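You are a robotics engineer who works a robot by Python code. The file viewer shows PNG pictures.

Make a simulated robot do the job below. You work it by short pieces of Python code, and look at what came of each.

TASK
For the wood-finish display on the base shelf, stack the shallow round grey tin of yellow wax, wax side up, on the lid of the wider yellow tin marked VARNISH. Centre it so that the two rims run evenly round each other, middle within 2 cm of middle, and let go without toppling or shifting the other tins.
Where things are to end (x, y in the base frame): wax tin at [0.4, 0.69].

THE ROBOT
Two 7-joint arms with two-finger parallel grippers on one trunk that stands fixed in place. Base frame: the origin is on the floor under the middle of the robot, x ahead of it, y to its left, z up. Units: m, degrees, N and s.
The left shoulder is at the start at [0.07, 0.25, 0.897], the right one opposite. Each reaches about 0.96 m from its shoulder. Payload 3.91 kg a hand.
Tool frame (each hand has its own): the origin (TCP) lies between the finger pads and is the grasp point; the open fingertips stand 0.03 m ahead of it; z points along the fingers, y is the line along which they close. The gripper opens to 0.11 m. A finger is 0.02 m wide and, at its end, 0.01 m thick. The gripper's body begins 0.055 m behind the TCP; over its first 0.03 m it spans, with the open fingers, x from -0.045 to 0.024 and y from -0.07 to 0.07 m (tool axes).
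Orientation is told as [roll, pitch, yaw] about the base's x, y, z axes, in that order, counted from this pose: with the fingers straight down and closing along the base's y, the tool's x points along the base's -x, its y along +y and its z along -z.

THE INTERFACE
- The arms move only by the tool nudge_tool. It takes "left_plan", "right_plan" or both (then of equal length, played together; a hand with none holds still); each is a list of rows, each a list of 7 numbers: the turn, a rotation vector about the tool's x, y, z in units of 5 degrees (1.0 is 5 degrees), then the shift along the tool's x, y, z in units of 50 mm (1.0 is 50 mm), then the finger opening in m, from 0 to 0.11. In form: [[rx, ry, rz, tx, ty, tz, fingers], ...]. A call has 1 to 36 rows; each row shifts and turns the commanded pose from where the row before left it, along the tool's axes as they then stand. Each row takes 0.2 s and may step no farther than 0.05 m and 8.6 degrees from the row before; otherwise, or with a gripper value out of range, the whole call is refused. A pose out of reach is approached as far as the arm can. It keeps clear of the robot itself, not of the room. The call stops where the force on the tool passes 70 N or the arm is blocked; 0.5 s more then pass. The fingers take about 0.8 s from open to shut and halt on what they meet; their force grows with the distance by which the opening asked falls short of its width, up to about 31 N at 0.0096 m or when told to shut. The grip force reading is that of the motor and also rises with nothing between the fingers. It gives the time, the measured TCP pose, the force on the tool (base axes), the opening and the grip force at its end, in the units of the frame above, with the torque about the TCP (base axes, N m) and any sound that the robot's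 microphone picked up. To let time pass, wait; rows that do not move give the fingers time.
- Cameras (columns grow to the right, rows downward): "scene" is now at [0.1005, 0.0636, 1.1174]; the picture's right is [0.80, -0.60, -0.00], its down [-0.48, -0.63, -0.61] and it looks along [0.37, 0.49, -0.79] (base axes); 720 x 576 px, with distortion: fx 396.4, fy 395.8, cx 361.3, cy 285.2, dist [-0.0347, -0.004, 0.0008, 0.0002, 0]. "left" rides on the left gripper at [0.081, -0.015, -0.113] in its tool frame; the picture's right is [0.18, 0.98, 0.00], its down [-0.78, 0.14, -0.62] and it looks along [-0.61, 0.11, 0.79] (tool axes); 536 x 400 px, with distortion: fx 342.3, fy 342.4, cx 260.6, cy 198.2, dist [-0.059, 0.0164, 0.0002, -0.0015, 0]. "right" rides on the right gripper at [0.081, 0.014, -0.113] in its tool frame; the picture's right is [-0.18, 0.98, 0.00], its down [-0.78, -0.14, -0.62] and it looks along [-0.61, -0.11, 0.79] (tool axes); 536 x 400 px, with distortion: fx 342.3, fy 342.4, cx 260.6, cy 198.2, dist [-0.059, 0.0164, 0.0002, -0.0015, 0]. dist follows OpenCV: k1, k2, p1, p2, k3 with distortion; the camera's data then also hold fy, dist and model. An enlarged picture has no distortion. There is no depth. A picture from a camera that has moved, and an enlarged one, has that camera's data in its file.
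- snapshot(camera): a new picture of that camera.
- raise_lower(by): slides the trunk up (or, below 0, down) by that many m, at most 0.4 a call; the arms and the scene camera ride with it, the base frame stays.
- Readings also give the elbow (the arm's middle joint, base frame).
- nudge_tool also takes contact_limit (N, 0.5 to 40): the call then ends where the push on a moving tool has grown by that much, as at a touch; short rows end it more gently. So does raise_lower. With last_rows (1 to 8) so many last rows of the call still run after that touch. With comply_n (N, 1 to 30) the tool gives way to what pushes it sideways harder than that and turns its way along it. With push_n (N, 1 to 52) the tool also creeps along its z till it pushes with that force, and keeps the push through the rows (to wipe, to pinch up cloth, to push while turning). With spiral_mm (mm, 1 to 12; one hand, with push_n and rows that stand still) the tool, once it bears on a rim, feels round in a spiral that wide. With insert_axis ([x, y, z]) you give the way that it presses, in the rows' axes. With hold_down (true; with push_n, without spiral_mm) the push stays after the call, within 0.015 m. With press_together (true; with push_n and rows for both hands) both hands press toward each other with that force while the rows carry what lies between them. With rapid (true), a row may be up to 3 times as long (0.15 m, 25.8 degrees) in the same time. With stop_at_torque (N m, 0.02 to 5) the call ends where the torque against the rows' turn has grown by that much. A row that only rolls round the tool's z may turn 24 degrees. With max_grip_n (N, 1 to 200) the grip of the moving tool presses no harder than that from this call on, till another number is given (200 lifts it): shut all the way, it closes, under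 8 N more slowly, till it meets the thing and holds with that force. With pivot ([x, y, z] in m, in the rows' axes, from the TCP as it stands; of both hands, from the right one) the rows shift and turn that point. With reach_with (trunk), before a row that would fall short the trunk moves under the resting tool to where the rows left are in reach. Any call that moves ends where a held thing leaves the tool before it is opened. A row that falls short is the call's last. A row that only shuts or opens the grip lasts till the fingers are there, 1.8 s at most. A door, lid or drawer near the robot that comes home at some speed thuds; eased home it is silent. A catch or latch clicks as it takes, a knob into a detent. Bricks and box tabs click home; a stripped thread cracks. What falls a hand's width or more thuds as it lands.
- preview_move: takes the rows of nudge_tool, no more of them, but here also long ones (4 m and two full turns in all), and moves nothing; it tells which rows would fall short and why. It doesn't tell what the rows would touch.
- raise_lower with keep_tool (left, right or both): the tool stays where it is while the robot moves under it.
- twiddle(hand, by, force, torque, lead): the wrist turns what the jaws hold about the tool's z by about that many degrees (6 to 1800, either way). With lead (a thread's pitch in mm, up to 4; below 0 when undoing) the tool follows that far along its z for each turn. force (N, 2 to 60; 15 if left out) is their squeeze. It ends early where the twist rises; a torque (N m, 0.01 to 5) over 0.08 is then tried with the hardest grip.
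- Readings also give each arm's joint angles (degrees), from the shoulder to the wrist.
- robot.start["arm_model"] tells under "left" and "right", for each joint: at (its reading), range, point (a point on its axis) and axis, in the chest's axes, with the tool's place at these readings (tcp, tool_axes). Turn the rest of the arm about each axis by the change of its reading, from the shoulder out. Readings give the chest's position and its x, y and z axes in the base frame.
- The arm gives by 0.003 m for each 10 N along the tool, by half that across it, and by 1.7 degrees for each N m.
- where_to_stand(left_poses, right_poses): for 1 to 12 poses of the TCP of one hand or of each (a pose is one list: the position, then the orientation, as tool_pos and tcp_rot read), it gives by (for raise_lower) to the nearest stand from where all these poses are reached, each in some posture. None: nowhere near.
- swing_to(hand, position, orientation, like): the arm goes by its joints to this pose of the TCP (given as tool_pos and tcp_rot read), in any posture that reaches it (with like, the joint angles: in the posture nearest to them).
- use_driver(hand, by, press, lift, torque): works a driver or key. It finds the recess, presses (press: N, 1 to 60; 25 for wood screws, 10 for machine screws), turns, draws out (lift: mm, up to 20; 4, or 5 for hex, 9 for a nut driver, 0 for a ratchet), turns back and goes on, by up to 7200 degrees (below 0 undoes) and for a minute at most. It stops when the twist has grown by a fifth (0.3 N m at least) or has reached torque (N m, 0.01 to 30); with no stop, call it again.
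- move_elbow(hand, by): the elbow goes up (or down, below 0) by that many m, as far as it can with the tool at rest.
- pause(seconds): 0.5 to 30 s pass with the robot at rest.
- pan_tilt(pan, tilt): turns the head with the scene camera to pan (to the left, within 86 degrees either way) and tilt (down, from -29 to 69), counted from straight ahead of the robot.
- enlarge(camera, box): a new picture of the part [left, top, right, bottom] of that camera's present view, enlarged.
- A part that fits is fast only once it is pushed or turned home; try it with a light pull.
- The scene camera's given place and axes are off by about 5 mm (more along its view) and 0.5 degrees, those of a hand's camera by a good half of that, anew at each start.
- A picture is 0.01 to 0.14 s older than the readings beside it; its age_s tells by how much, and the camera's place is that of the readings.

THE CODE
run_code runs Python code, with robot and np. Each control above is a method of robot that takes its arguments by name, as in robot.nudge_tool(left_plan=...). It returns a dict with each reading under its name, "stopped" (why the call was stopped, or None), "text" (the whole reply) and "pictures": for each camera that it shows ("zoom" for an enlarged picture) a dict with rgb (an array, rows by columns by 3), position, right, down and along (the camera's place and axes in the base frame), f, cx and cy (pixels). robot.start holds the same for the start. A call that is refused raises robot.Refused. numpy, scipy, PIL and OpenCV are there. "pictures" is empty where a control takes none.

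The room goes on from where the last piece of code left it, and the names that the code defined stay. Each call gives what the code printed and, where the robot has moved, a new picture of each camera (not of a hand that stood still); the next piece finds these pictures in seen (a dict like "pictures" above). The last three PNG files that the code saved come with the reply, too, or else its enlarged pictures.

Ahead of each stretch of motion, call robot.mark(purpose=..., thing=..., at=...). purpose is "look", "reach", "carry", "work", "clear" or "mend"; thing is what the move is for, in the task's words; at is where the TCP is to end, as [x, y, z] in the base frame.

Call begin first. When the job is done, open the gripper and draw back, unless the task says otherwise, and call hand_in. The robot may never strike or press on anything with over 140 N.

Request:
begin()

```text
The code runs in /workdir/runs/start0.
time: 0.0
left_tool_pos: [0.401, 0.4266, 0.7916]
left_tcp_rot: [0.0, 0.1, 0.1]
left_force: [0.3, 0.1, 0.7]
left_torque: [-0.03, 0.02, 0.03]
left_grip_width: 0.11
left_finger_force: 0.1
left_joint angles: [34.5, 77.9, -13.1, 126.8, 95.1, -113.5, 42.8]
left_elbow: [0.1345, 0.6428, 0.8328]
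right_tool_pos: [0.6362, 0.0636, 0.8272]
right_tcp_rot: [-0.2, 0.1, -0.1]
right_force: [0.4, 0.2, 0.7]
right_torque: [-0.01, -0.03, 0.01]
right_grip_width: 0.1102
right_finger_force: 0.1
right_joint angles: [92.9, 3.5, -74.5, 69.5, -93.0, 105.6, -114.1]
right_elbow: [0.4662, -0.2586, 0.9197]
trunk travel left (down, up): [-0.332, 0.608]
chest position: [0.0033, 0.0017, 0.8974]
chest axes: [[1.0, -0.0002, -0.0036], [0.0002, 1.0, -0.0019], [0.0036, 0.0019, 1.0]]
head pan, tilt: [52.9, 52.2]
at 0 s; pictures: scene, right, left
```

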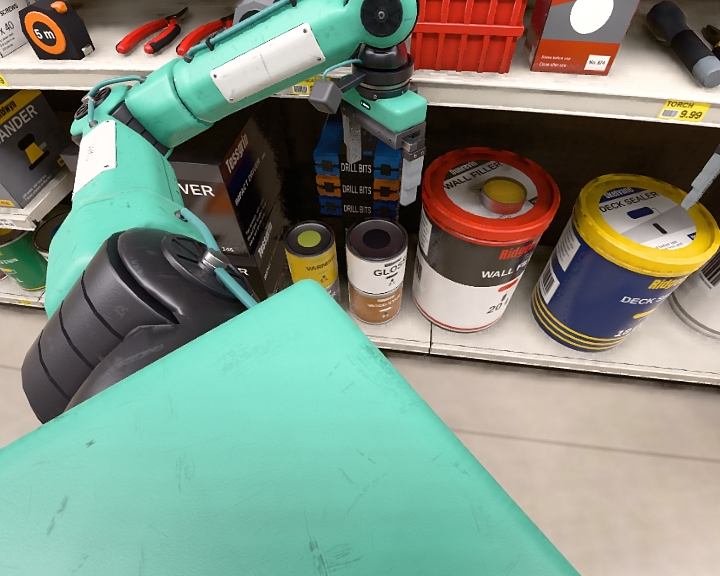

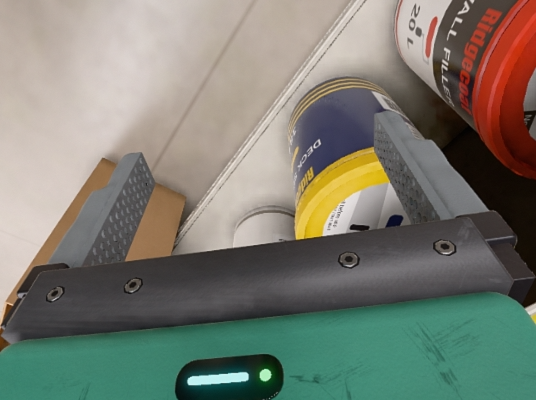

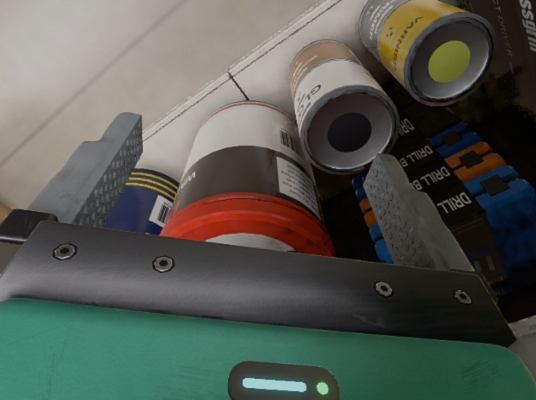

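```python
from PIL import Image
import cv2
S=robot.start
print(S.keys())
for k,p in S['pictures'].items():
    print(k,{a:b for a,b in p.items() if a!='rgb'})
print(S['arm_model'])
z1=robot.enlarge(camera='scene',box=[440,150,560,246])
z2=robot.enlarge(camera='scene',box=[270,205,420,325])
z3=robot.enlarge(camera='left',box=[380,0,520,120])
for z in (z1,z2,z3): print({a:b for a,b in z['pictures']['zoom'].items() if a!='rgb'}, z['pictures']['zoom']['rgb'].shape)
```

```text
dict_keys(['stopped', 'text', 'time', 'left_tool_pos', 'left_tcp_rot', 'left_force', 'left_torque', 'left_grip_width', 'left_finger_force', 'left_joint angles', 'left_elbow', 'right_tool_pos', 'right_tcp_rot', 'right_force', 'right_torque', 'right_grip_width', 'right_finger_force', 'right_joint angles', 'right_elbow', 'trunk travel left (down, up)', 'chest position', 'chest axes', 'head pan, tilt', 'pictures', 'arm_model'])
scene {'position': array([0.1005, 0.0636, 1.1174]), 'right': array([ 0.7971, -0.6039, -0.0017]), 'down': array([-0.4793, -0.6309, -0.6101]), 'along': array([ 0.3674,  0.4871, -0.7923]), 'f': 396.4, 'cx': 361.3, 'cy': 285.2, 'fy': 395.8, 'dist': array([-0.0347, -0.004 ,  0.0008,  0.0002,  0.    ]), 'model': 'radial', 'age_s': 0.025}
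right {'position': array([0.5569, 0.0795, 0.9411]), 'right': array([ 0.1778,  0.984 , -0.0015]), 'down': array([ 0.7761, -0.1393,  0.6151]), 'along': array([ 0.6051, -0.1106, -0.7884]), 'f': 342.3, 'cx': 260.6, 'cy': 198.2, 'fy': 342.4, 'dist': array([-0.059 ,  0.0164,  0.0002, -0.0015,  0.    ]), 'model': 'radial', 'age_s': 0.051}
left {'position': array([0.3211, 0.4124, 0.9034]), 'right': array([-1.790e-01,  9.839e-01,  3.000e-04]), 'down': array([0.7768, 0.1411, 0.6137]), 'along': array([ 0.6038,  0.1101, -0.7895]), 'f': 342.3, 'cx': 260.6, 'cy': 198.2, 'fy': 342.4, 'dist': array([-0.059 ,  0.0164,  0.0002, -0.0015,  0.    ]), 'model': 'radial', 'age_s': 0.033}
{'left': {'at': [34.51, 77.93, -13.07, 126.76, 95.07, -113.48, 42.81], 'range': [[-66.0, 170.0], [-23.0, 147.0], [-147.0, 147.0], [2.0, 144.0], [-164.0, 164.0], [-115.0, 115.0], [-172.0, 172.0]], 'point': [[0.0668, 0.1727, 0.0009], [0.0668, 0.2483, 0.001], [0.0811, 0.3657, -0.0194], [0.133, 0.6386, -0.0595], [0.2254, 0.5799, -0.0104], [0.3943, 0.4229, 0.0904], [0.3946, 0.4231, 0.0354]], 'axis': [[0.0, -1.0, -0.0019], [0.822, -0.0011, 0.5694], [-0.119, -0.9782, 0.17], [0.3565, -0.2019, -0.9122], [-0.6712, 0.6239, -0.4003], [-0.6789, -0.7342, -0.006], [-0.0056, -0.0029, 1.0]], 'slides': [False, False, False, False, False, False, False], 'tcp': [0.3954, 0.4235, -0.0996], 'tool_axes': [[-1.0, -0.0009, -0.0056], [-0.0009, 1.0, 0.0029], [0.0056, 0.0029, -1.0]]}, 'right': {'at': [92.86, 3.53, -74.46, 69.46, -93.0, 105.6, -114.1], 'range': [[-66.0, 170.0], [-23.0, 147.0], [-147.0, 147.0], [2.0, 144.0], [-164.0, 164.0], [-115.0, 115.0], [-172.0, 172.0]], 'point': [[0.0668, -0.1761, 0.0002], [0.0668, -0.2517, 0.0001], [0.1864, -0.2591, 0.0065], [0.4664, -0.2572, 0.0268], [0.5311, -0.1611, 0.0583], [0.6297, 0.0599, 0.1272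], [0.6301, 0.06, 0.0722]], 'axis': [[0.0, -1.0, -0.0019], [0.0534, 0.0019, -0.9986], [0.9967, -0.0617, 0.0532], [-0.0679, -0.2693, 0.9607], [0.3919, 0.8783, 0.2739], [-0.9127, 0.4086, -0.0044], [0.0061, 0.0028, -1.0]], 'slides': [False, False, False, False, False, False, False], 'tcp': [0.6309, 0.0604, -0.0628], 'tool_axes': [[-1.0, 0.0002, -0.0061], [0.0002, 1.0, 0.0028], [0.0061, 0.0028, -1.0]]}}
{'position': array([0.1005, 0.0636, 1.1174]), 'right': array([ 0.7971, -0.6039, -0.0017]), 'down': array([-0.4793, -0.6309, -0.6101]), 'along': array([ 0.3674,  0.4871, -0.7923]), 'f': 2327.9, 'cx': -463.2, 'cy': 808.3, 'age_s': 0.025} (579, 720, 3)
{'position': array([0.1005, 0.0636, 1.1174]), 'right': array([ 0.7971, -0.6039, -0.0017]), 'down': array([-0.4793, -0.6309, -0.6101]), 'along': array([ 0.3674,  0.4871, -0.7923]), 'f': 1896.6, 'cx': 438.5, 'cy': 386.7, 'age_s': 0.025} (579, 720, 3)
{'position': array([0.3211, 0.4124, 0.9034]), 'right': array([-1.790e-01,  9.839e-01,  3.000e-04]), 'down': array([0.7768, 0.1411, 0.6137]), 'along': array([ 0.6038,  0.1101, -0.7895]), 'f': 1053.6, 'cx': -337.0, 'cy': 638.9, 'age_s': 0.033} (396, 536, 3)
at 0 s; pictures: 002_zoom.png, 003_zoom.png, 004_zoom.png
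```

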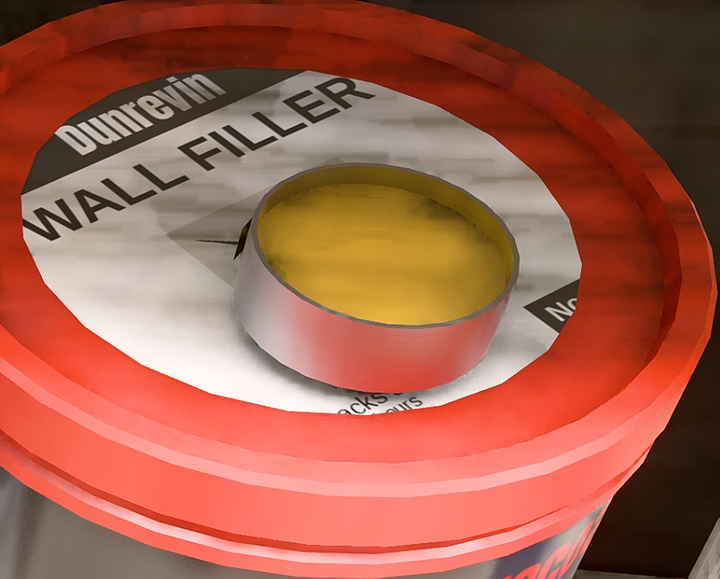

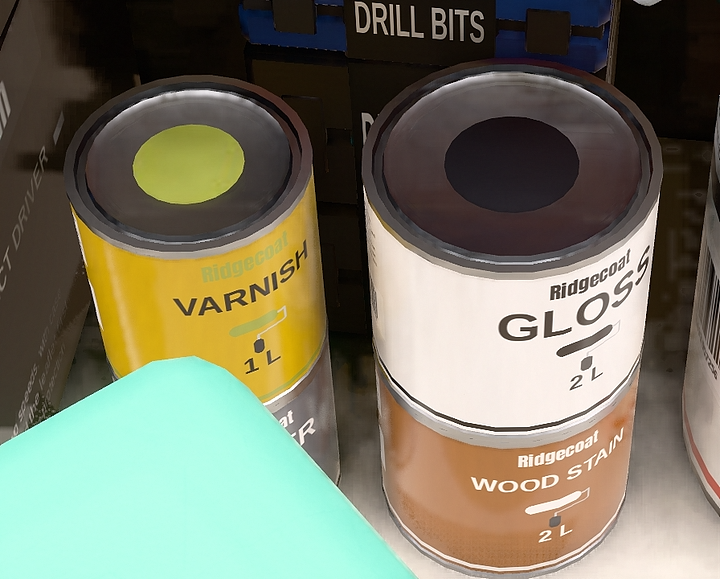

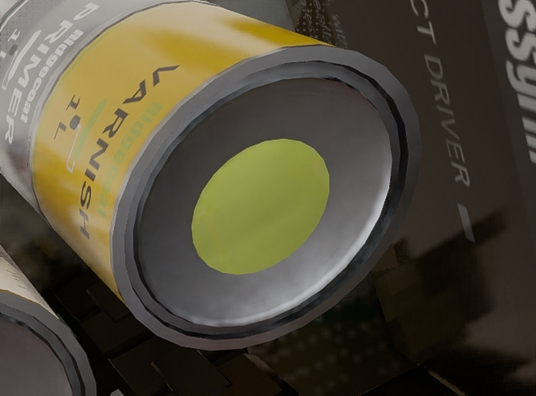

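```python
def ray(p,u,v):
    if 'dist' in p and p.get('dist') is not None:
        K=np.array([[p['f'],0,p['cx']],[0,p.get('fy',p['f']),p['cy']],[0,0,1]])
        x,y=cv2.undistortPoints(np.array([[[u,v]]],float),K,np.array(p['dist']))[0,0]
    else:
        x,y=(u-p['cx'])/p['f'],(v-p['cy'])/p['f']
    d=x*p['right']+y*p['down']+p['along']
    return np.array(p['position']),d/np.linalg.norm(d)
def tri(rs):
    A=np.zeros((3,3));b=np.zeros(3)
    for o,d in rs:
        M=np.eye(3)-np.outer(d,d);A+=M;b+=M@o
    X=np.linalg.solve(A,b)
    return X,[round(float(np.linalg.norm(np.cross(X-o,d))),4) for o,d in rs]
def onz(p,u,v,z):
    o,d=ray(p,u,v);return o+d*(z-o[2])/d[2]
def proj(p,X):
    X=np.atleast_2d(X)-p['position']
    c=np.stack([X@p['right'],X@p['down'],X@p['along']],1)
    K=np.array([[p['f'],0,p['cx']],[0,p.get('fy',p['f']),p['cy']],[0,0,1]])
    return cv2.projectPoints(c,np.zeros(3),np.zeros(3),K,np.array(p.get('dist',np.zeros(5))))[0][:,0]
Z1,Z2,Z3=[z['pictures']['zoom'] for z in (z1,z2,z3)]
P=S['pictures']
print('varnish',tri([ray(Z2,188.5,164.5),ray(Z3,261,207)]))
print('gloss',tri([ray(Z2,512,164),ray(P['left'],349.5,133)]))
z4=robot.enlarge(camera='scene',box=[400,130,650,330])
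z5=robot.enlarge(camera='right',box=[340,0,536,200])
z6=robot.enlarge(camera='left',box=[130,80,360,270])
Z4,Z5,Z6=[z['pictures']['zoom'] for z in (z4,z5,z6)]
```

```text
varnish (array([0.41237769, 0.70103529, 0.40501917]), [0.0048, 0.0048])
gloss (array([0.55127363, 0.60113392, 0.39798351]), [0.0029, 0.0029])
at 0 s; pictures: 005_zoom.png, 006_zoom.png, 007_zoom.png
```

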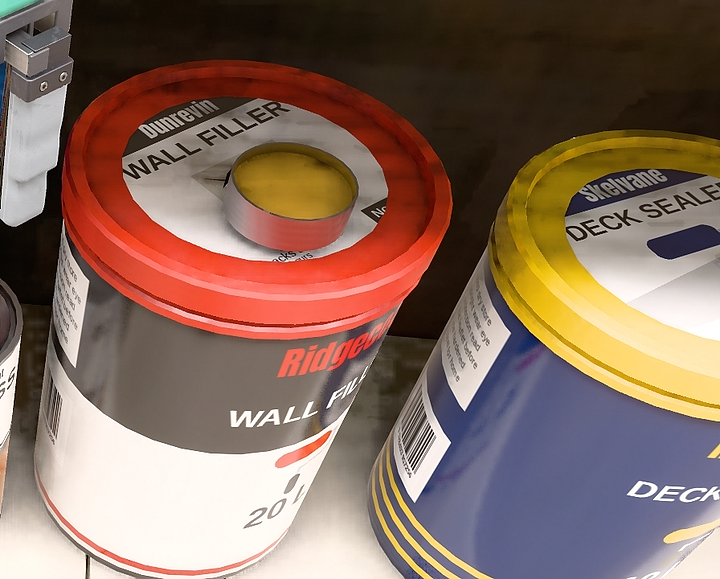

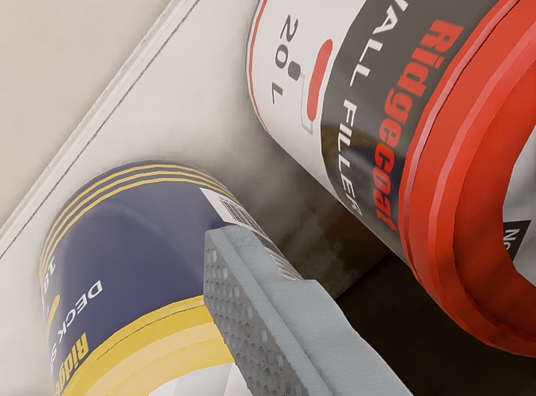

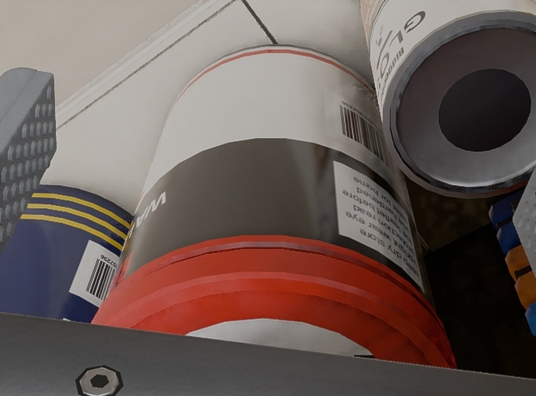

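```python
print(tri([ray(Z1,523,308),ray(Z5,531,220)]))
print(tri([ray(Z1,561,332),ray(Z5,504,222)]))
print(tri([ray(Z1,579,281),ray(Z5,513,260)]))
print('seam',tri([ray(P['scene'],430,349),ray(P['left'],231,77)]))
def circ(p,pts,z):
    X=np.array([onz(p,u,v,z) for u,v in pts])[:,:2]
    A=np.c_[2*X,np.ones(len(X))];s=np.linalg.lstsq(A,(X**2).sum(1),rcond=None)[0]
    r=np.sqrt(s[2]+s[0]**2+s[1]**2)
    return s[:2].round(4),round(r,4),round(np.std(np.linalg.norm(X-s[:2],axis=1)),5)
waxtop=[(250,228),(262,198),(300,172),(360,162),(420,171),(480,201),(512,236),(520,265),(505,299),(470,319),(415,328),(350,319),(295,293),(262,260)]
waxbot=[(240,322),(262,350),(300,373),(345,389),(395,393),(440,386),(482,362)]
for z in (.5,.52,.54,.56,.58):
    print(z,circ(Z1,waxtop,z),circ(Z1,waxbot,z))
z7=robot.enlarge(camera='scene',box=[400,0,720,200])
z8=robot.enlarge(camera='scene',box=[0,0,420,300])
z9=robot.enlarge(camera='right',box=[440,250,536,400])
Z7,Z8,Z9=[z['pictures']['zoom'] for z in (z7,z8,z9)]
```

```text
(array([0.76617633, 0.36706946, 0.57413828]), [0.0022, 0.0022])
(array([0.76310161, 0.34952424, 0.57689813]), [0.0023, 0.0023])
(array([0.79050955, 0.36277997, 0.57675047]), [0.0021, 0.0021])
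seam (array([0.60173682, 0.39138875, 0.07557723]), [0.0004, 0.0004])
0.5 (array([0.842 , 0.4664]), np.float64(0.0534), np.float64(0.00042)) (array([0.8044, 0.4462]), np.float64(0.0521), np.float64(0.00029))
0.52 (array([0.8179, 0.4534]), np.float64(0.0517), np.float64(0.0004)) (array([0.7816, 0.4338]), np.float64(0.0504), np.float64(0.00028))
0.54 (array([0.7939, 0.4403]), np.float64(0.05), np.float64(0.00039)) (array([0.7588, 0.4214]), np.float64(0.0488), np.float64(0.00027))
0.56 (array([0.7699, 0.4273]), np.float64(0.0482), np.float64(0.00038)) (array([0.736, 0.409]), np.float64(0.0471), np.float64(0.00027))
0.58 (array([0.7459, 0.4142]), np.float64(0.0465), np.float64(0.00036)) (array([0.7132, 0.3966]), np.float64(0.0454), np.float64(0.00026))
at 0 s; pictures: 008_zoom.png, 009_zoom.png, 010_zoom.png
```

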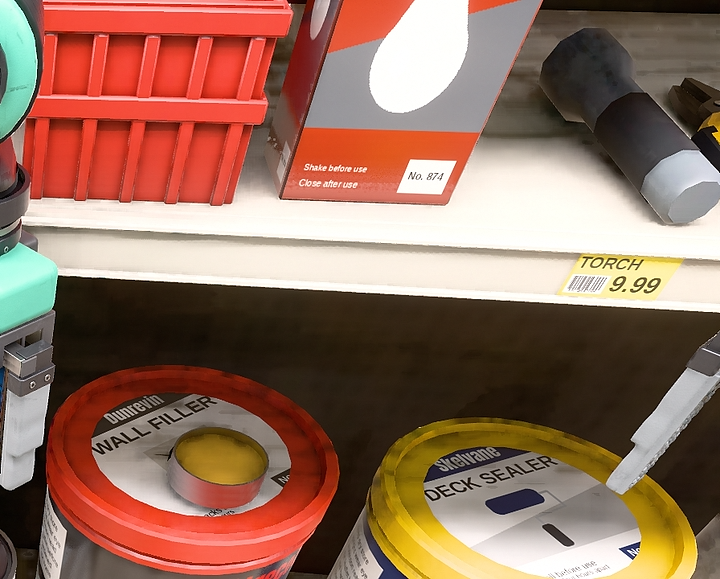

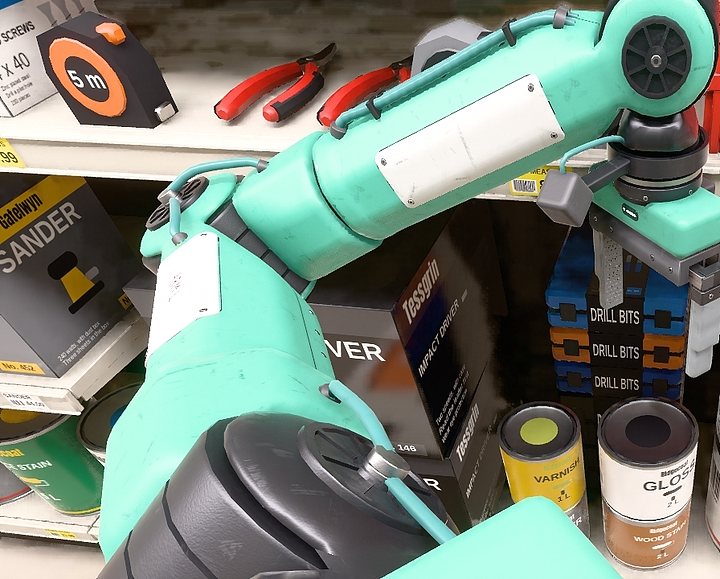

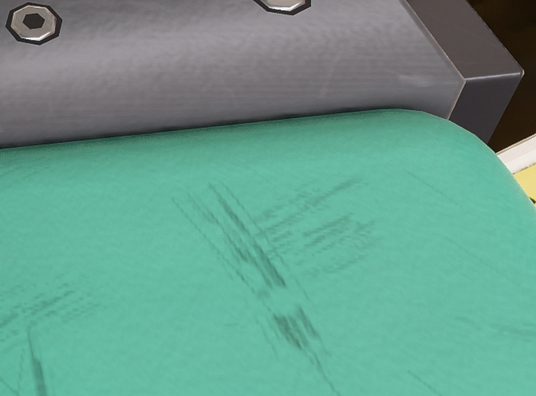

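```python
def plane(p,a,b):
    o,d1=ray(p,*a);_,d2=ray(p,*b);n=np.cross(d1,d2);return o,n/np.linalg.norm(n)
def hit(pl,r):
    o,n=pl;q,d=r;return q+d*((o-q)@n)/(d@n)
pl=plane(Z7,(60,274),(720,312))
print('upper lower edge',hit(pl,ray(Z9,496,152)),hit(pl,ray(Z9,536,131)))
d=np.cross(pl[1],[0,0,1]);d/=np.linalg.norm(d);print(d,np.degrees(np.arctan2(d[1],d[0])))
for uv in [(380,351),(430,356),(720,385),(0,303),(40,308)]: print('base edge',onz(P['scene'],*uv,0.075))
for uv in [(145,128),(320,0)]: print('base edge L',onz(P['left'],*uv,0.075))
for uv in [(180,232),(355,0)]: print('base edge R',onz(P['right'],*uv,0.075))
vt=[(66,180),(76,131),(110,97),(160,78),(215,75),(270,94),(306,130),(314,170),(300,208),(265,238),(210,256),(160,257),(110,241),(78,212)]
vl=[(112,240),(125,185),(165,122),(222,73),(280,49),(332,46),(385,66),(415,105),(422,150),(405,215),(360,280),(300,328),(235,350),(175,346),(128,308)]
for z in (.39,.40,.41,.42,.43): print(z,circ(Z2,vt,z),circ(Z3,vl,z))
```

```text
upper lower edge [1.18069255 0.47171326 0.5781778 ] [1.20804275 0.52583218 0.54819017]
[-0.72128587  0.69263749  0.        ] 136.16074679461713
base edge [0.47984959 0.47600871 0.075     ]
base edge [0.58583571 0.37476824 0.075     ]
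base edge [ 1.183749   -0.20325553  0.075     ]
base edge [-0.41799256  1.37304905  0.075     ]
base edge [-0.30854008  1.26530238  0.075     ]
base edge L [0.77678494 0.18299699 0.075     ]
base edge L [0.40209667 0.5573482  0.075     ]
base edge R [ 1.31915082 -0.34536342  0.075     ]
base edge R [0.70354265 0.26761548 0.075     ]
0.39 (array([0.4233, 0.711 ]), np.float64(0.0674), np.float64(0.00126)) (array([0.4133, 0.7149]), np.float64(0.0685), np.float64(0.00042))
0.4 (array([0.4189, 0.7021]), np.float64(0.0665), np.float64(0.00125)) (array([0.4115, 0.709 ]), np.float64(0.0672), np.float64(0.00041))
0.41 (array([0.4144, 0.6932]), np.float64(0.0656), np.float64(0.00123)) (array([0.4097, 0.7031]), np.float64(0.0659), np.float64(0.0004))
0.42 (array([0.41  , 0.6843]), np.float64(0.0646), np.float64(0.00121)) (array([0.4079, 0.6972]), np.float64(0.0645), np.float64(0.0004))
0.43 (array([0.4056, 0.6754]), np.float64(0.0637), np.float64(0.00119)) (array([0.4061, 0.6913]), np.float64(0.0632), np.float64(0.00039))
at 0 s; pictures: none, as the robot has not moved
```

```python
n=np.array([0.7,0.714,0]);n/=np.linalg.norm(n);t=np.array([-n[1],n[0],0])
for uv in [(559,294),(608,296),(657,299)]:
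    X,e=tri([ray(Z7,*uv),ray(Z9,526,170)]);print(X,e,X@n,X@t)
for nn in (.68,.72,.76,.80,.84):
    pl=(n*nn,n)
    pts=[hit(pl,ray(Z7,*uv)) for uv in [(559,294),(657,299),(583,254),(682,258),(300,287),(300,236)]]
    print(nn,'tag w',round(np.linalg.norm(pts[0]-pts[1]),4),'tag h',round(pts[2][2]-pts[0][2],4),'low',pts[4][2].round(3),'top',pts[5][2].round(3))
# bucket rim
br=[(62,170),(80,110),(130,76),(215,60),(300,72),(380,110),(435,160),(452,200),(435,250),(390,283),(310,303),(230,297),(150,270),(90,228)]
for z in (.575,.585,.595): print(z,circ(Z4,br,z))
# box near corner
for uv in [(388,308),(440,460),(462,490),(463,205)]:
    for nn in (.70,.75):
        X=hit((n*nn,n),ray(Z8,*uv));print(uv,nn,X.round(3),(X@t).round(3))
print('varnish t',np.array([.41,.695,0])@t, 'wax t',np.array([.718,.399,0])@t)
z10=robot.enlarge(camera='scene',box=[290,100,430,260])
z11=robot.enlarge(camera='left',box=[340,60,536,300])
Z10,Z11=[z['pictures']['zoom'] for z in (z10,z11)]
```

```text
[0.80262084 0.23822343 0.80568925] [0.0012, 0.0012] 0.7320007830281391 -0.4063563313459492
[0.73863797 0.19698204 0.84248872] [0.0023, 0.0023] 0.6577588499559365 -0.38953981467224674
[0.6882694  0.16450976 0.87118033] [0.0029, 0.0029] 0.5993096841093642 -0.3763059077984783
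0.68 tag w 0.0595 tag h 0.0261 low 0.827 top 0.86
0.72 tag w 0.0637 tag h 0.0279 low 0.807 top 0.842
0.76 tag w 0.068 tag h 0.0298 low 0.786 top 0.824
0.8 tag w 0.0722 tag h 0.0316 low 0.765 top 0.806
0.84 tag w 0.0764 tag h 0.0335 low 0.745 top 0.787
0.575 (array([0.7345, 0.4459]), np.float64(0.1449), np.float64(0.00141))
0.585 (array([0.7228, 0.4389]), np.float64(0.1422), np.float64(0.00138))
0.595 (array([0.7111, 0.4318]), np.float64(0.1395), np.float64(0.00135))
(388, 308) 0.7 [0.263 0.723 0.678] 0.318
(388, 308) 0.75 [0.276 0.779 0.64 ] 0.348
(440, 460) 0.7 [0.263 0.723 0.418] 0.319
(440, 460) 0.75 [0.276 0.779 0.358] 0.348
(462, 490) 0.7 [0.276 0.709 0.351] 0.299
(462, 490) 0.75 [0.291 0.765 0.286] 0.327
(463, 205) 0.7 [0.344 0.643 0.805] 0.204
(463, 205) 0.75 [0.365 0.693 0.778] 0.224
varnish t 0.19377976654433268 wax t -0.23337580554631043
at 0 s; pictures: 011_zoom.png, 012_zoom.png
```

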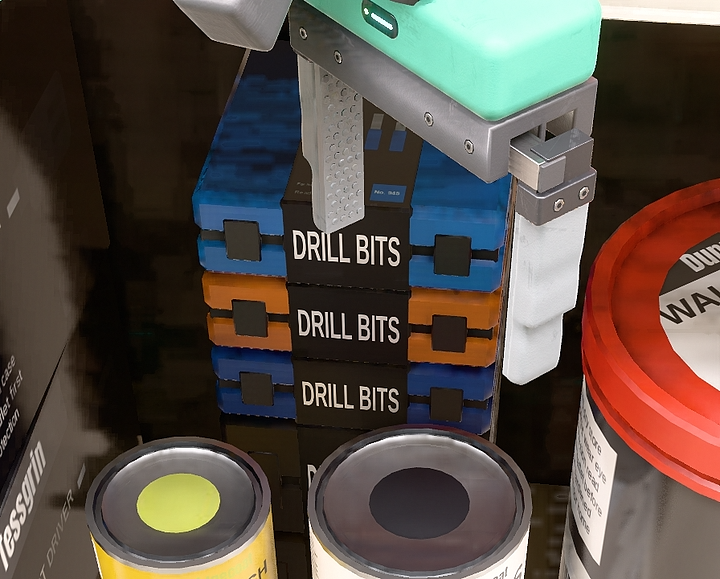

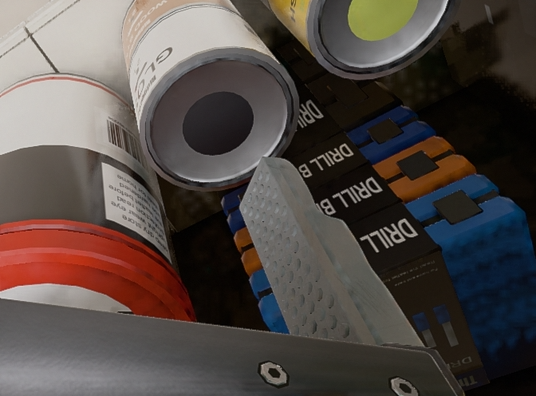

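```python
for a,b in [((243,240),(456,208)),((250,318),(416,164))]:
    X,e=tri([ray(Z10,*a),ray(Z11,*b)]);print('drill',X.round(3),e,X@n,X@t)
z12=robot.enlarge(camera='scene',box=[0,210,130,320])
z13=robot.enlarge(camera='right',box=[490,285,536,345])
z14=robot.enlarge(camera='scene',box=[620,70,720,150])
Z12,Z13,Z14=[z['pictures']['zoom'] for z in (z12,z13,z14)]
```

```text
drill [0.537 0.787 0.518] [0.0034, 0.0034] 0.937652797016142 0.16784173830317367
drill [0.527 0.772 0.465] [0.0038, 0.0038] 0.9200144086858394 0.16374578621768746
at 0 s; pictures: 013_zoom.png, 014_zoom.png, 015_zoom.png
```

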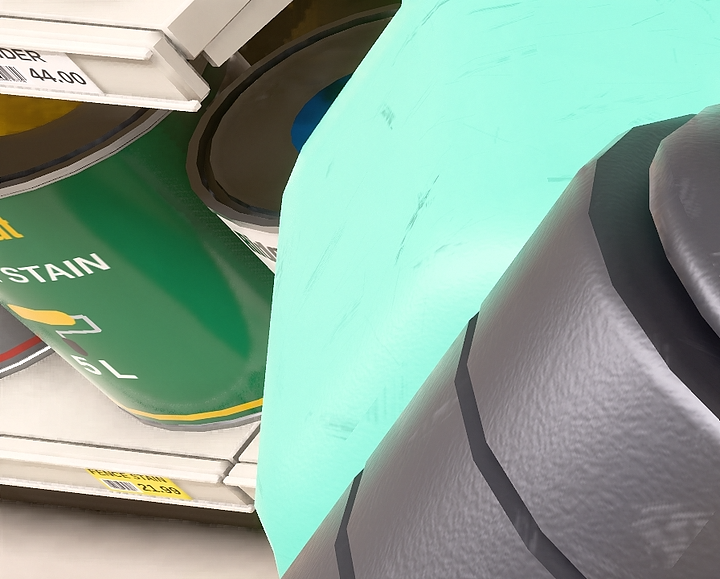

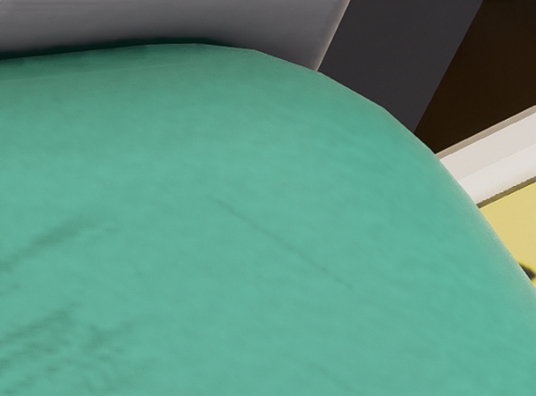

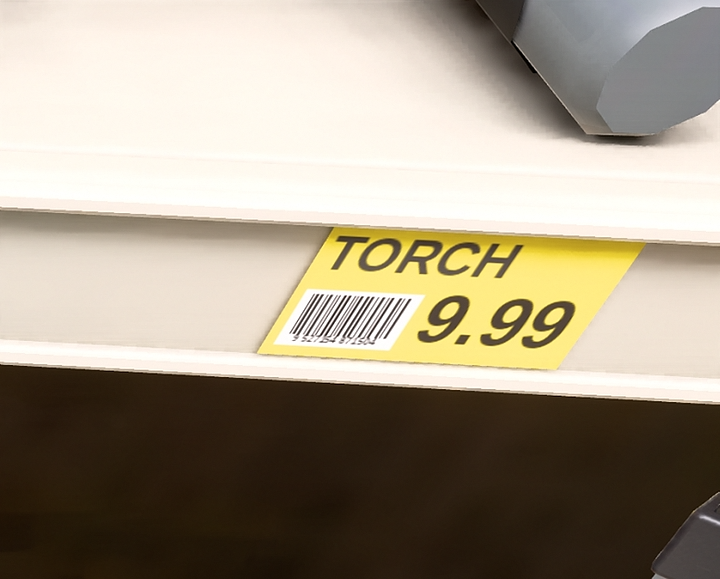

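```python
for uv in [(432,341),(497,344),(545,346)]:
    X,e=tri([ray(Z14,*uv),ray(Z13,526,268)]);print(X.round(3),e,X@n)
for zb in (.075,.11):
    A=onz(Z12,222,483,zb);print('seam',A,A@n,A@t)
    B=onz(P['scene'],430,356,zb);print('seam0',B,B@n,B@t)
    for uv in [(147,59),(198,110)]:
        X=hit((A,t),ray(Z12,*uv));print(' mid shelf',X.round(3),X@n)
    pl=(A,n)
    print(' tag w',np.linalg.norm(hit(pl,ray(Z12,88,469))-hit(pl,ray(Z12,178,479))))
    print(' rail h',hit(pl,ray(Z12,222,483))[2]-hit(pl,ray(Z12,250,512))[2])
for nn in (.62,.65,.68):
    pl=(n*nn,n)
    print(nn,np.linalg.norm(hit(pl,ray(Z14,332,228))-hit(pl,ray(Z14,645,243))),hit(pl,ray(Z14,332,226))[2],hit(pl,ray(Z14,245,378))[2])
```

```text
[0.743 0.197 0.845] [0.0014, 0.0014] 0.6611317571316072
[0.719 0.182 0.858] [0.002, 0.002] 0.6336362723272679
[0.703 0.172 0.867] [0.0024, 0.0024] 0.6151292217956614
seam [-0.30873654  1.2961629   0.075     ] 0.70941709997694 1.1278669654286582
seam0 [0.58583571 0.37476824 0.075     ] 0.6777386528387221 -0.1559648398252593
 mid shelf [-0.198  1.409  0.293] 0.8671345545978275
 mid shelf [-0.197  1.41   0.249] 0.8687244536380668
 tag w 0.06233007965842828
 rail h 0.033468190382310636
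seam [-0.29499586  1.25477792  0.11      ] 0.6894846640873344 1.089082682964179
seam0 [0.5695399  0.36432034 0.11      ] 0.6588698639654613 -0.1516427205400383
 mid shelf [-0.188  1.364  0.32 ] 0.8419065403201454
 mid shelf [-0.187  1.365  0.278] 0.8434430563342831
 tag w 0.06023726232530779
 rail h 0.032344450298483984
0.62 0.05354897306080938 0.887183085420941 0.8579009829558657
0.65 0.05673497197175726 0.8734858883094718 0.8424615909668578
0.68 0.059920970882705274 0.8597886911980025 0.8270221989778499
at 0 s; pictures: none, as the robot has not moved
```

```python
from scipy.spatial.transform import Rotation as Rot, Slerp
X,e=tri([ray(Z3,465,227),ray(Z2,57,128)]);print('box side',X,e,X@n,X@t)
for uv in [(388,308),(440,460)]:
    Y=hit((X,t),ray(Z8,*uv));print(Y.round(3),Y@n)
R0=np.diag([-1.,1,-1])
def Rof(rpy): return Rot.from_euler('xyz',rpy,degrees=True).as_matrix()@R0
def rpyof(R): return Rot.from_matrix(R@R0.T).as_euler('xyz',degrees=True)
def Rt(tilt,yaw): return Rof([0,-tilt,yaw])
def rows_from(p,R,poses):
    rows=[]
    for q,Q,g in poses:
        rv=Rot.from_matrix(R.T@Q).as_rotvec(degrees=True)/5
        s=R.T@(np.array(q)-p)/0.05
        rows.append([*map(float,rv),*map(float,s),float(g)]);p,R=np.array(q),Q
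    return rows
print(Rt(45,45))
p0=np.array(S['left_tool_pos']);Rs=Rof(S['left_tcp_rot'])
r=robot.preview_move(left_plan=rows_from(p0,Rs,[([0.62,0.30,0.66],Rt(45,45),.11),([0.708,0.389,0.607],Rt(45,45),.11)]))
print(r['text'])
print(robot.where_to_stand(left_poses=[[0.708,0.389,0.607,0,-45,45],[0.39,0.68,0.45,0,-45,45]])['text'])
AM=S['arm_model']['left']
def fk(q,chest,axes):
    T=np.eye(4);pts=[]
    for i in range(7):
        a=np.array(AM['axis'][i]);a=a/np.linalg.norm(a);pp=np.array(AM['point'][i])
        pts.append(T[:3,:3]@pp+T[:3,3])
        Rr=Rot.from_rotvec(a*np.radians(q[i]-AM['at'][i])).as_matrix()
        M=np.eye(4);M[:3,:3]=Rr;M[:3,3]=pp-Rr@pp;T=T@M
    C=np.array(axes).T
    tcp=T[:3,:3]@np.array(AM['tcp'])+T[:3,3];Rr=T[:3,:3]@np.array(AM['tool_axes']).T
    return C@tcp+chest,C@Rr,np.array(pts)@C.T+chest
print(fk(S['left_joint angles'],np.array(S['chest position']),S['chest axes']))
```

```text
box side [0.42575069 0.90535043 0.26492019] [0.0057, 0.0057] 0.9445420413221474 0.32979294741458687
[0.268 0.744 0.664] 0.7190967227452935
[0.268 0.744 0.396] 0.718816947289029
[[-5.00000000e-01 -7.07106781e-01  5.00000000e-01]
 [-5.00000000e-01  7.07106781e-01  5.00000000e-01]
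 [-7.07106781e-01 -5.55111512e-17 -7.07106781e-01]]
every row is in reach
by: 0.0
(array([0.39818138, 0.42458806, 0.79526611]), array([[-1.00002196e+00,  7.18687687e-04,  8.74788578e-04],
       [ 6.96279230e-04,  1.00000589e+00,  7.59276525e-04],
       [-8.71262523e-04,  7.65652301e-04, -1.00002750e+00]]), array([[0.07013778, 0.17438835, 0.89773139],
       [0.07015325, 0.24998854, 0.89768775],
       [0.08443448, 0.36733376, 0.87696008],
       [0.13632218, 0.64011203, 0.83601838],
       [0.22885368, 0.58139804, 0.88485412],
       [0.3979791 , 0.42439485, 0.98527161],
       [0.39801927, 0.42447713, 0.93027005]]))
at 0 s; pictures: scene
```

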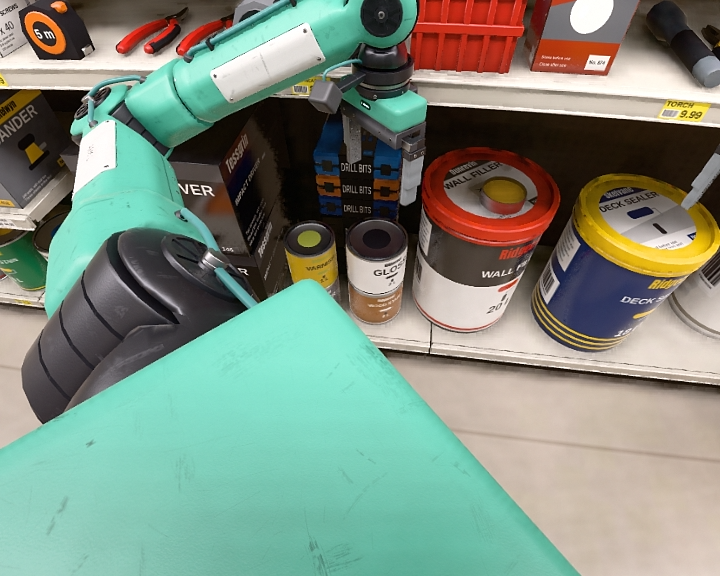

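```python
z15=robot.enlarge(camera='left',box=[480,300,536,360]);Z15=z15['pictures']['zoom']
z16=robot.enlarge(camera='scene',box=[330,50,470,160]);Z16=z16['pictures']['zoom']
def elev(p,u,v):
    o,d=ray(p,u,v);return np.degrees(np.arctan2(d[2],d@n))
a_s=elev(Z14,400,361)-elev(Z14,400,386);a_r=elev(Z13,530,184)-elev(Z13,505,120)
print(a_s,a_r,a_r/a_s)
ns,nr,nl=[P[k]['position']@n for k in ('scene','right','left')]
k=a_r/a_s;print((k*nr-ns)/(k-1))
```

```text
0.434728350450559 1.16240528438394 2.6738658363992265
0.6443045508965083
at 0 s; pictures: 019_zoom.png, 020_zoom.png
```

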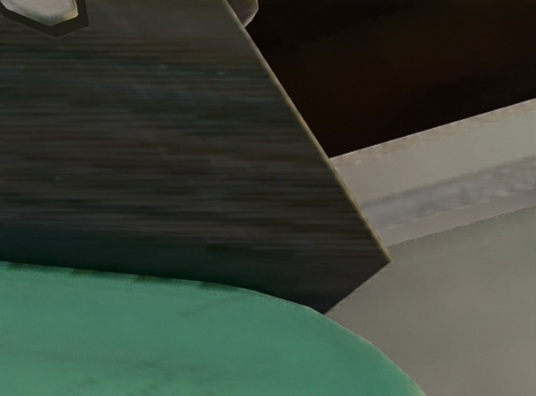

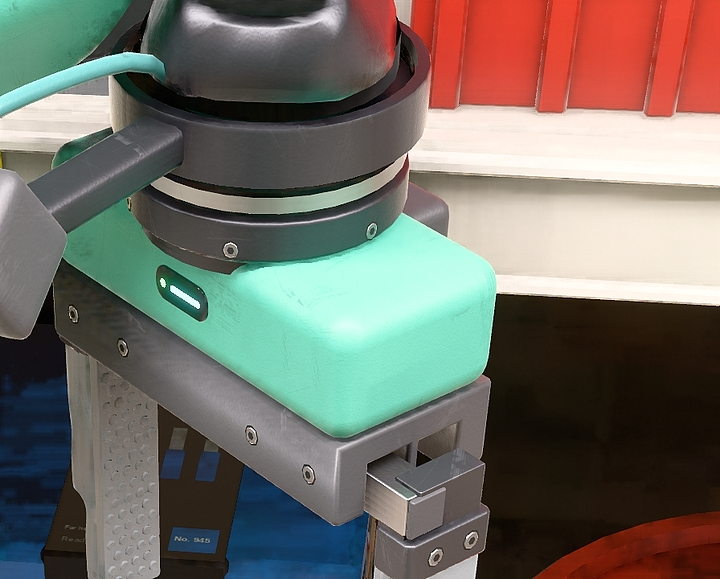

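```python
a_l=elev(Z15,520,211)-elev(Z15,500,108);k=a_l/a_s;print('edge n from left',(k*nl-ns)/(k-1))
from scipy.optimize import least_squares
CH=np.array(S['chest position']);CA=S['chest axes'];q0=np.array(S['left_joint angles'])
rng=np.array(AM['range'])
def W(nn,tt,z): return n*nn+t*tt+np.array([0,0,z])
def N(X): X=np.asarray(X);return np.stack([X@n,X@t,X[...,2]],-1)
def ik(p,R,ez,qi):
    def f(q):
        a,B,pts=fk(q,CH,CA)
        return np.r_[(a-p)*10,Rot.from_matrix(B.T@R).as_rotvec()*2,(pts[3,2]-ez)*1]
    s=least_squares(f,qi,bounds=(rng[:,0],rng[:,1]));return s.x,s.cost
body=np.array([[x,y,z] for x in(-.024,.024) for y in(-.07,.07) for z in(-.055,-.11)]+[[-.045,y,z] for y in(-.03,.03) for z in(-.055,-.11)]+[[0,y,.03] for y in(-.065,.065)]+[[.1,-.015,-.12]])
def dshelf(X,ne=.645,zl=.84):
    X=N(X);return np.hypot(np.maximum(ne-X[...,0],0),np.maximum(zl-X[...,2],0))
def report(q):
    a,B,pts=fk(q,CH,CA)
    fore=np.linspace(pts[3],pts[5],8)
    return f"tcp {N(a).round(3)} elb {N(pts[3]).round(3)} wr {N(pts[5]).round(3)} d_elb {dshelf(pts[3]):.3f} d_fore {dshelf(fore).min():.3f} d_body {dshelf(a+body@B.T).min():.3f}"
pre=W(.70,-.233,.685);Rg=Rt(45,45.5)
for ez in (.56,.60,.66):
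    q=q0.copy()
    sl=Slerp([0,1],Rot.from_matrix([Rs,Rg]))
    for s in np.linspace(0,1,11)[1:]:
        q,c=ik(p0+(pre-p0)*s,sl(s).as_matrix(),.836+(ez-.836)*s,q)
    print(ez,q.round(1),c)
    for s in np.linspace(0,1,11): print('  ',report(q0+(q-q0)*s))
```

```text
edge n from left 0.6469488289426436
0.56 [  30.9   -0.5   -0.9  105.5  -31.4 -100.2   30.6] 1.214109224158868e-05
   tcp [0.582 0.013 0.795] elb [0.553 0.351 0.836] wr [0.582 0.013 0.985] d_elb 0.093 d_fore 0.063 d_body 0.000
   tcp [ 0.614 -0.025  0.783] elb [0.562 0.319 0.793] wr [ 0.592 -0.004  0.97 ] d_elb 0.096 d_fore 0.053 d_body 0.000
   tcp [ 0.643 -0.061  0.772] elb [0.564 0.284 0.751] wr [ 0.601 -0.023  0.954] d_elb 0.120 d_fore 0.044 d_body 0.000
   tcp [ 0.669 -0.094  0.764] elb [0.561 0.247 0.712] wr [ 0.608 -0.044  0.937] d_elb 0.153 d_fore 0.037 d_body 0.000
   tcp [ 0.69  -0.123  0.755] elb [0.551 0.207 0.676] wr [ 0.612 -0.066  0.919] d_elb 0.189 d_fore 0.033 d_body 0.000
   tcp [ 0.707 -0.149  0.746] elb [0.535 0.165 0.644] wr [ 0.613 -0.09   0.901] d_elb 0.224 d_fore 0.032 d_body 0.000
   tcp [ 0.719 -0.171  0.736] elb [0.514 0.124 0.617] wr [ 0.611 -0.116  0.883] d_elb 0.258 d_fore 0.034 d_body 0.000
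   tcp [ 0.724 -0.189  0.723] elb [0.487 0.082 0.596] wr [ 0.606 -0.143  0.865] d_elb 0.291 d_fore 0.039 d_body 0.002
   tcp [ 0.723 -0.206  0.71 ] elb [0.455 0.04  0.579] wr [ 0.597 -0.172  0.848] d_elb 0.322 d_fore 0.048 d_body 0.017
   tcp [ 0.715 -0.22   0.697] elb [0.42  0.001 0.569] wr [ 0.583 -0.202  0.833] d_elb 0.352 d_fore 0.062 d_body 0.032
   tcp [ 0.7   -0.233  0.685] elb [ 0.381 -0.037  0.565] wr [ 0.566 -0.233  0.819] d_elb 0.382 d_fore 0.082 d_body 0.045
0.6 [  34.9   20.8  -20.1  105.5   -9.4 -108.5   53.2] 4.199923901755382e-25
   tcp [0.582 0.013 0.795] elb [0.553 0.351 0.836] wr [0.582 0.013 0.985] d_elb 0.093 d_fore 0.063 d_body 0.000
   tcp [ 0.61  -0.013  0.779] elb [0.56  0.328 0.804] wr [ 0.593 -0.003  0.968] d_elb 0.092 d_fore 0.052 d_body 0.000
   tcp [ 0.635 -0.039  0.763] elb [0.565 0.302 0.774] wr [ 0.603 -0.021  0.95 ] d_elb 0.104 d_fore 0.042 d_body 0.000
   tcp [ 0.658 -0.065  0.749] elb [0.566 0.275 0.744] wr [ 0.61  -0.042  0.931] d_elb 0.124 d_fore 0.035 d_body 0.000
   tcp [ 0.676 -0.09   0.735] elb [0.564 0.246 0.717] wr [ 0.613 -0.065  0.912] d_elb 0.148 d_fore 0.032 d_body 0.000
   tcp [ 0.691 -0.115  0.722] elb [0.558 0.216 0.691] wr [ 0.614 -0.089  0.894] d_elb 0.172 d_fore 0.031 d_body 0.000
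   tcp [ 0.702 -0.14   0.711] elb [0.55  0.184 0.667] wr [ 0.611 -0.116  0.876] d_elb 0.197 d_fore 0.034 d_body 0.010
   tcp [ 0.708 -0.164  0.701] elb [0.538 0.152 0.646] wr [ 0.605 -0.143  0.859] d_elb 0.221 d_fore 0.040 d_body 0.022
   tcp [ 0.71  -0.188  0.693] elb [0.524 0.12  0.628] wr [ 0.596 -0.172  0.844] d_elb 0.244 d_fore 0.049 d_body 0.032
   tcp [ 0.707 -0.211  0.688] elb [0.506 0.087 0.613] wr [ 0.582 -0.202  0.831] d_elb 0.266 d_fore 0.063 d_body 0.040
   tcp [ 0.7   -0.233  0.685] elb [0.486 0.055 0.6  ] wr [ 0.566 -0.233  0.819] d_elb 0.288 d_fore 0.082 d_body 0.045
0.66 [  42.8   33.9  -36.2  105.5    7.  -108.8   69.9] 1.8075773097345088e-20
   tcp [0.582 0.013 0.795] elb [0.553 0.351 0.836] wr [0.582 0.013 0.985] d_elb 0.093 d_fore 0.063 d_body 0.000
   tcp [ 0.607 -0.008  0.778] elb [0.56  0.332 0.812] wr [ 0.594 -0.003  0.967] d_elb 0.090 d_fore 0.051 d_body 0.000
   tcp [ 0.629 -0.029  0.761] elb [0.565 0.311 0.789] wr [ 0.603 -0.021  0.949] d_elb 0.095 d_fore 0.042 d_body 0.000
   tcp [ 0.65  -0.052  0.745] elb [0.569 0.289 0.767] wr [ 0.61  -0.041  0.93 ] d_elb 0.105 d_fore 0.035 d_body 0.000
   tcp [ 0.667 -0.075  0.729] elb [0.571 0.265 0.747] wr [ 0.614 -0.064  0.912] d_elb 0.119 d_fore 0.031 d_body 0.000
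   tcp [ 0.681 -0.099  0.716] elb [0.572 0.24  0.728] wr [ 0.614 -0.089  0.893] d_elb 0.133 d_fore 0.031 d_body 0.004
   tcp [ 0.692 -0.124  0.704] elb [0.571 0.214 0.711] wr [ 0.611 -0.116  0.876] d_elb 0.149 d_fore 0.034 d_body 0.015
   tcp [ 0.699 -0.15   0.695] elb [0.568 0.187 0.696] wr [ 0.605 -0.144  0.86 ] d_elb 0.164 d_fore 0.040 d_body 0.026
   tcp [ 0.703 -0.177  0.688] elb [0.563 0.159 0.682] wr [ 0.596 -0.173  0.845] d_elb 0.178 d_fore 0.049 d_body 0.034
   tcp [ 0.704 -0.205  0.685] elb [0.557 0.13  0.67 ] wr [ 0.582 -0.203  0.831] d_elb 0.191 d_fore 0.063 d_body 0.041
   tcp [ 0.7   -0.233  0.685] elb [0.549 0.101 0.66 ] wr [ 0.566 -0.233  0.819] d_elb 0.204 d_fore 0.082 d_body 0.045
at 0 s; pictures: none, as the robot has not moved
```

```python
def ease(k): 
    s=np.arange(1,k+1)/k;return 0.5*s+0.5*(3*s**2-2*s**3)
w0=p0-0.19*Rs[:,2];w1=W(.50,.0,w0[2])
R1=Rt(28,45.5);sl=Slerp([0,1],Rot.from_matrix([Rs,R1]))
poses1=[];q=q0.copy()
for s in ease(9):
    Rr=Rt(28*s**1.3,45.5*s);w=w0+(w1-w0)*(1-(1-s)**1.5)
    p=w+0.19*Rr[:,2];poses1.append((p,Rr,.11))
    q,c=ik(p,Rr,.836,q);print(report(q),q.round(0))
rows1=rows_from(p0,Rs,poses1)
print(np.linalg.norm(np.array(rows1)[:,:3],axis=1)*5)
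print(robot.preview_move(left_plan=rows1)['text'])
```

```text
tcp [0.579 0.009 0.792] elb [0.553 0.351 0.836] wr [0.576 0.011 0.982] d_elb 0.092 d_fore 0.069 d_body 0.002 [  35.   78.  -14.  128.   94. -112.   47.]
tcp [0.572 0.003 0.792] elb [0.553 0.35  0.836] wr [0.564 0.009 0.982] d_elb 0.092 d_fore 0.081 d_body 0.014 [  35.   78.  -14.  129.   94. -111.   53.]
tcp [ 0.567 -0.003  0.793] elb [0.555 0.348 0.836] wr [0.55  0.007 0.982] d_elb 0.091 d_fore 0.091 d_body 0.026 [  36.   78.  -15.  132.   92. -110.   60.]
tcp [ 0.565 -0.008  0.794] elb [0.556 0.345 0.836] wr [0.537 0.005 0.982] d_elb 0.089 d_fore 0.089 d_body 0.035 [  38.   77.  -17.  133.   89. -109.   67.]
tcp [ 0.566 -0.011  0.797] elb [0.558 0.342 0.836] wr [0.524 0.003 0.982] d_elb 0.087 d_fore 0.087 d_body 0.040 [  40.   77.  -18.  135.   85. -110.   74.]
tcp [ 0.57  -0.012  0.801] elb [0.56  0.339 0.836] wr [0.514 0.002 0.982] d_elb 0.085 d_fore 0.085 d_body 0.043 [  41.   77.  -20.  137.   81. -111.   81.]
tcp [ 0.576 -0.009  0.805] elb [0.562 0.337 0.836] wr [0.506 0.001 0.982] d_elb 0.083 d_fore 0.083 d_body 0.044 [  43.   76.  -21.  138.   77. -113.   85.]
tcp [ 0.583 -0.005  0.81 ] elb [0.563 0.335 0.836] wr [0.502 0.    0.982] d_elb 0.082 d_fore 0.082 d_body 0.043 [  43.   76.  -21.  138.   73. -115.   89.]
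tcp [ 0.589 -0.     0.814] elb [0.562 0.338 0.844] wr [0.5   0.    0.981] d_elb 0.083 d_fore 0.083 d_body 0.042 [  46.   77.  -24.  139.   71. -115.   91.]
[3.36835796 5.01733105 6.25287772 7.10041964 7.51519199 7.45922465
 6.90279856 5.82553307 4.21774349]
every row is in reach
at 0 s; pictures: scene
```

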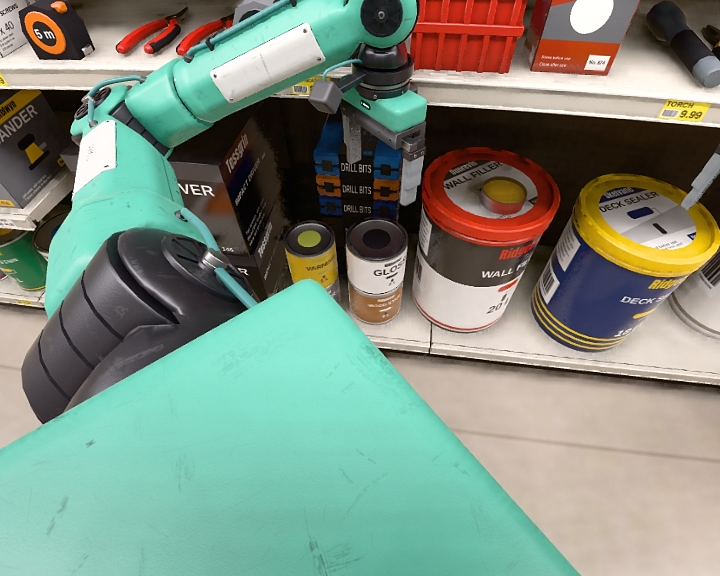

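```python
w1=W(.51,.0,w0[2]-.015)
poses1=[]
for s in ease(9):
    Rr=Rt(27*s**1.3,45.5*s);w=w0+(w1-w0)*(1-(1-s)**1.6)
    poses1.append((w+0.19*Rr[:,2],Rr,.11))
rows1=rows_from(p0,Rs,poses1)
robot.mark(purpose='reach',thing='wax tin',at=[float(v) for v in poses1[-1][0]-[0,0,.14]])
r=robot.nudge_tool(left_plan=rows1);print(r['text'])
PA=r['pictures'];print(PA.keys(),N(r['left_elbow']),N(r['left_tool_pos']))
if r['stopped'] is None and N(r['left_elbow'])[0]<.585:
    r=robot.raise_lower(by=-0.14);print(r['text'])
```

```text
time: 3.0
left_tool_pos: [0.4163, 0.424, 0.7997]
left_tcp_rot: [-0.1, -27.1, 45.6]
left_force: [-0.6, -0.4, 0.2]
left_torque: [0.04, 0.02, -0.04]
left_grip_width: 0.11
left_finger_force: 0.1
left_joint angles: [46.1, 79.8, -27.7, 138.5, 70.9, -111.0, 92.1]
left_elbow: [0.1379, 0.6417, 0.8563]
right_tool_pos: [0.6365, 0.0636, 0.8272]
right_tcp_rot: [-0.2, 0.1, -0.1]
right_force: [-0.5, -0.4, 0.6]
right_torque: [0.0, -0.04, 0.0]
right_grip_width: 0.1102
right_finger_force: 0.1
right_joint angles: [92.8, 3.5, -74.5, 69.3, -93.0, 105.6, -114.2]
right_elbow: [0.4692, -0.2531, 0.9221]
left joints allow a turn about the tool's z of: [260.0, -80.0]
trunk travel left (down, up): [-0.332, 0.608]
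chest position: [0.0034, 0.002, 0.8968]
chest axes: [[1.0, 0.0, -0.0034], [0.0, 1.0, -0.0018], [0.0034, 0.0018, 1.0]]
head pan, tilt: [52.9, 52.2]
dict_keys([]) [0.55476039 0.35076518 0.8563    ] [ 5.94206612e-01 -4.38244703e-04  7.99700000e-01]
time: 5.3
left_tool_pos: [0.4157, 0.4251, 0.6587]
left_tcp_rot: [-0.1, -27.1, 45.6]
left_force: [0.3, 0.3, 0.0]
left_torque: [-0.02, 0.02, -0.01]
left_grip_width: 0.11
left_finger_force: 0.1
left_joint angles: [48.2, 80.1, -29.4, 138.3, 71.4, -110.8, 92.1]
left_elbow: [0.1381, 0.641, 0.7161]
right_tool_pos: [0.6353, 0.0628, 0.6885]
right_tcp_rot: [-0.2, 0.1, -0.1]
right_force: [-0.1, 0.1, -0.2]
right_torque: [-0.01, -0.01, 0.01]
right_grip_width: 0.1102
right_finger_force: 0.1
right_joint angles: [93.2, 3.4, -74.5, 69.1, -92.7, 105.7, -114.2]
right_elbow: [0.4723, -0.2553, 0.7811]
trunk travel left (down, up): [-0.192, 0.748]
chest position: [0.0018, 0.0005, 0.7545]
chest axes: [[1.0, 0.0, -0.0034], [0.0, 1.0, -0.0018], [0.0034, 0.0018, 1.0]]
head pan, tilt: [52.9, 52.2]
at 5 s; pictures: scene, right, left
```

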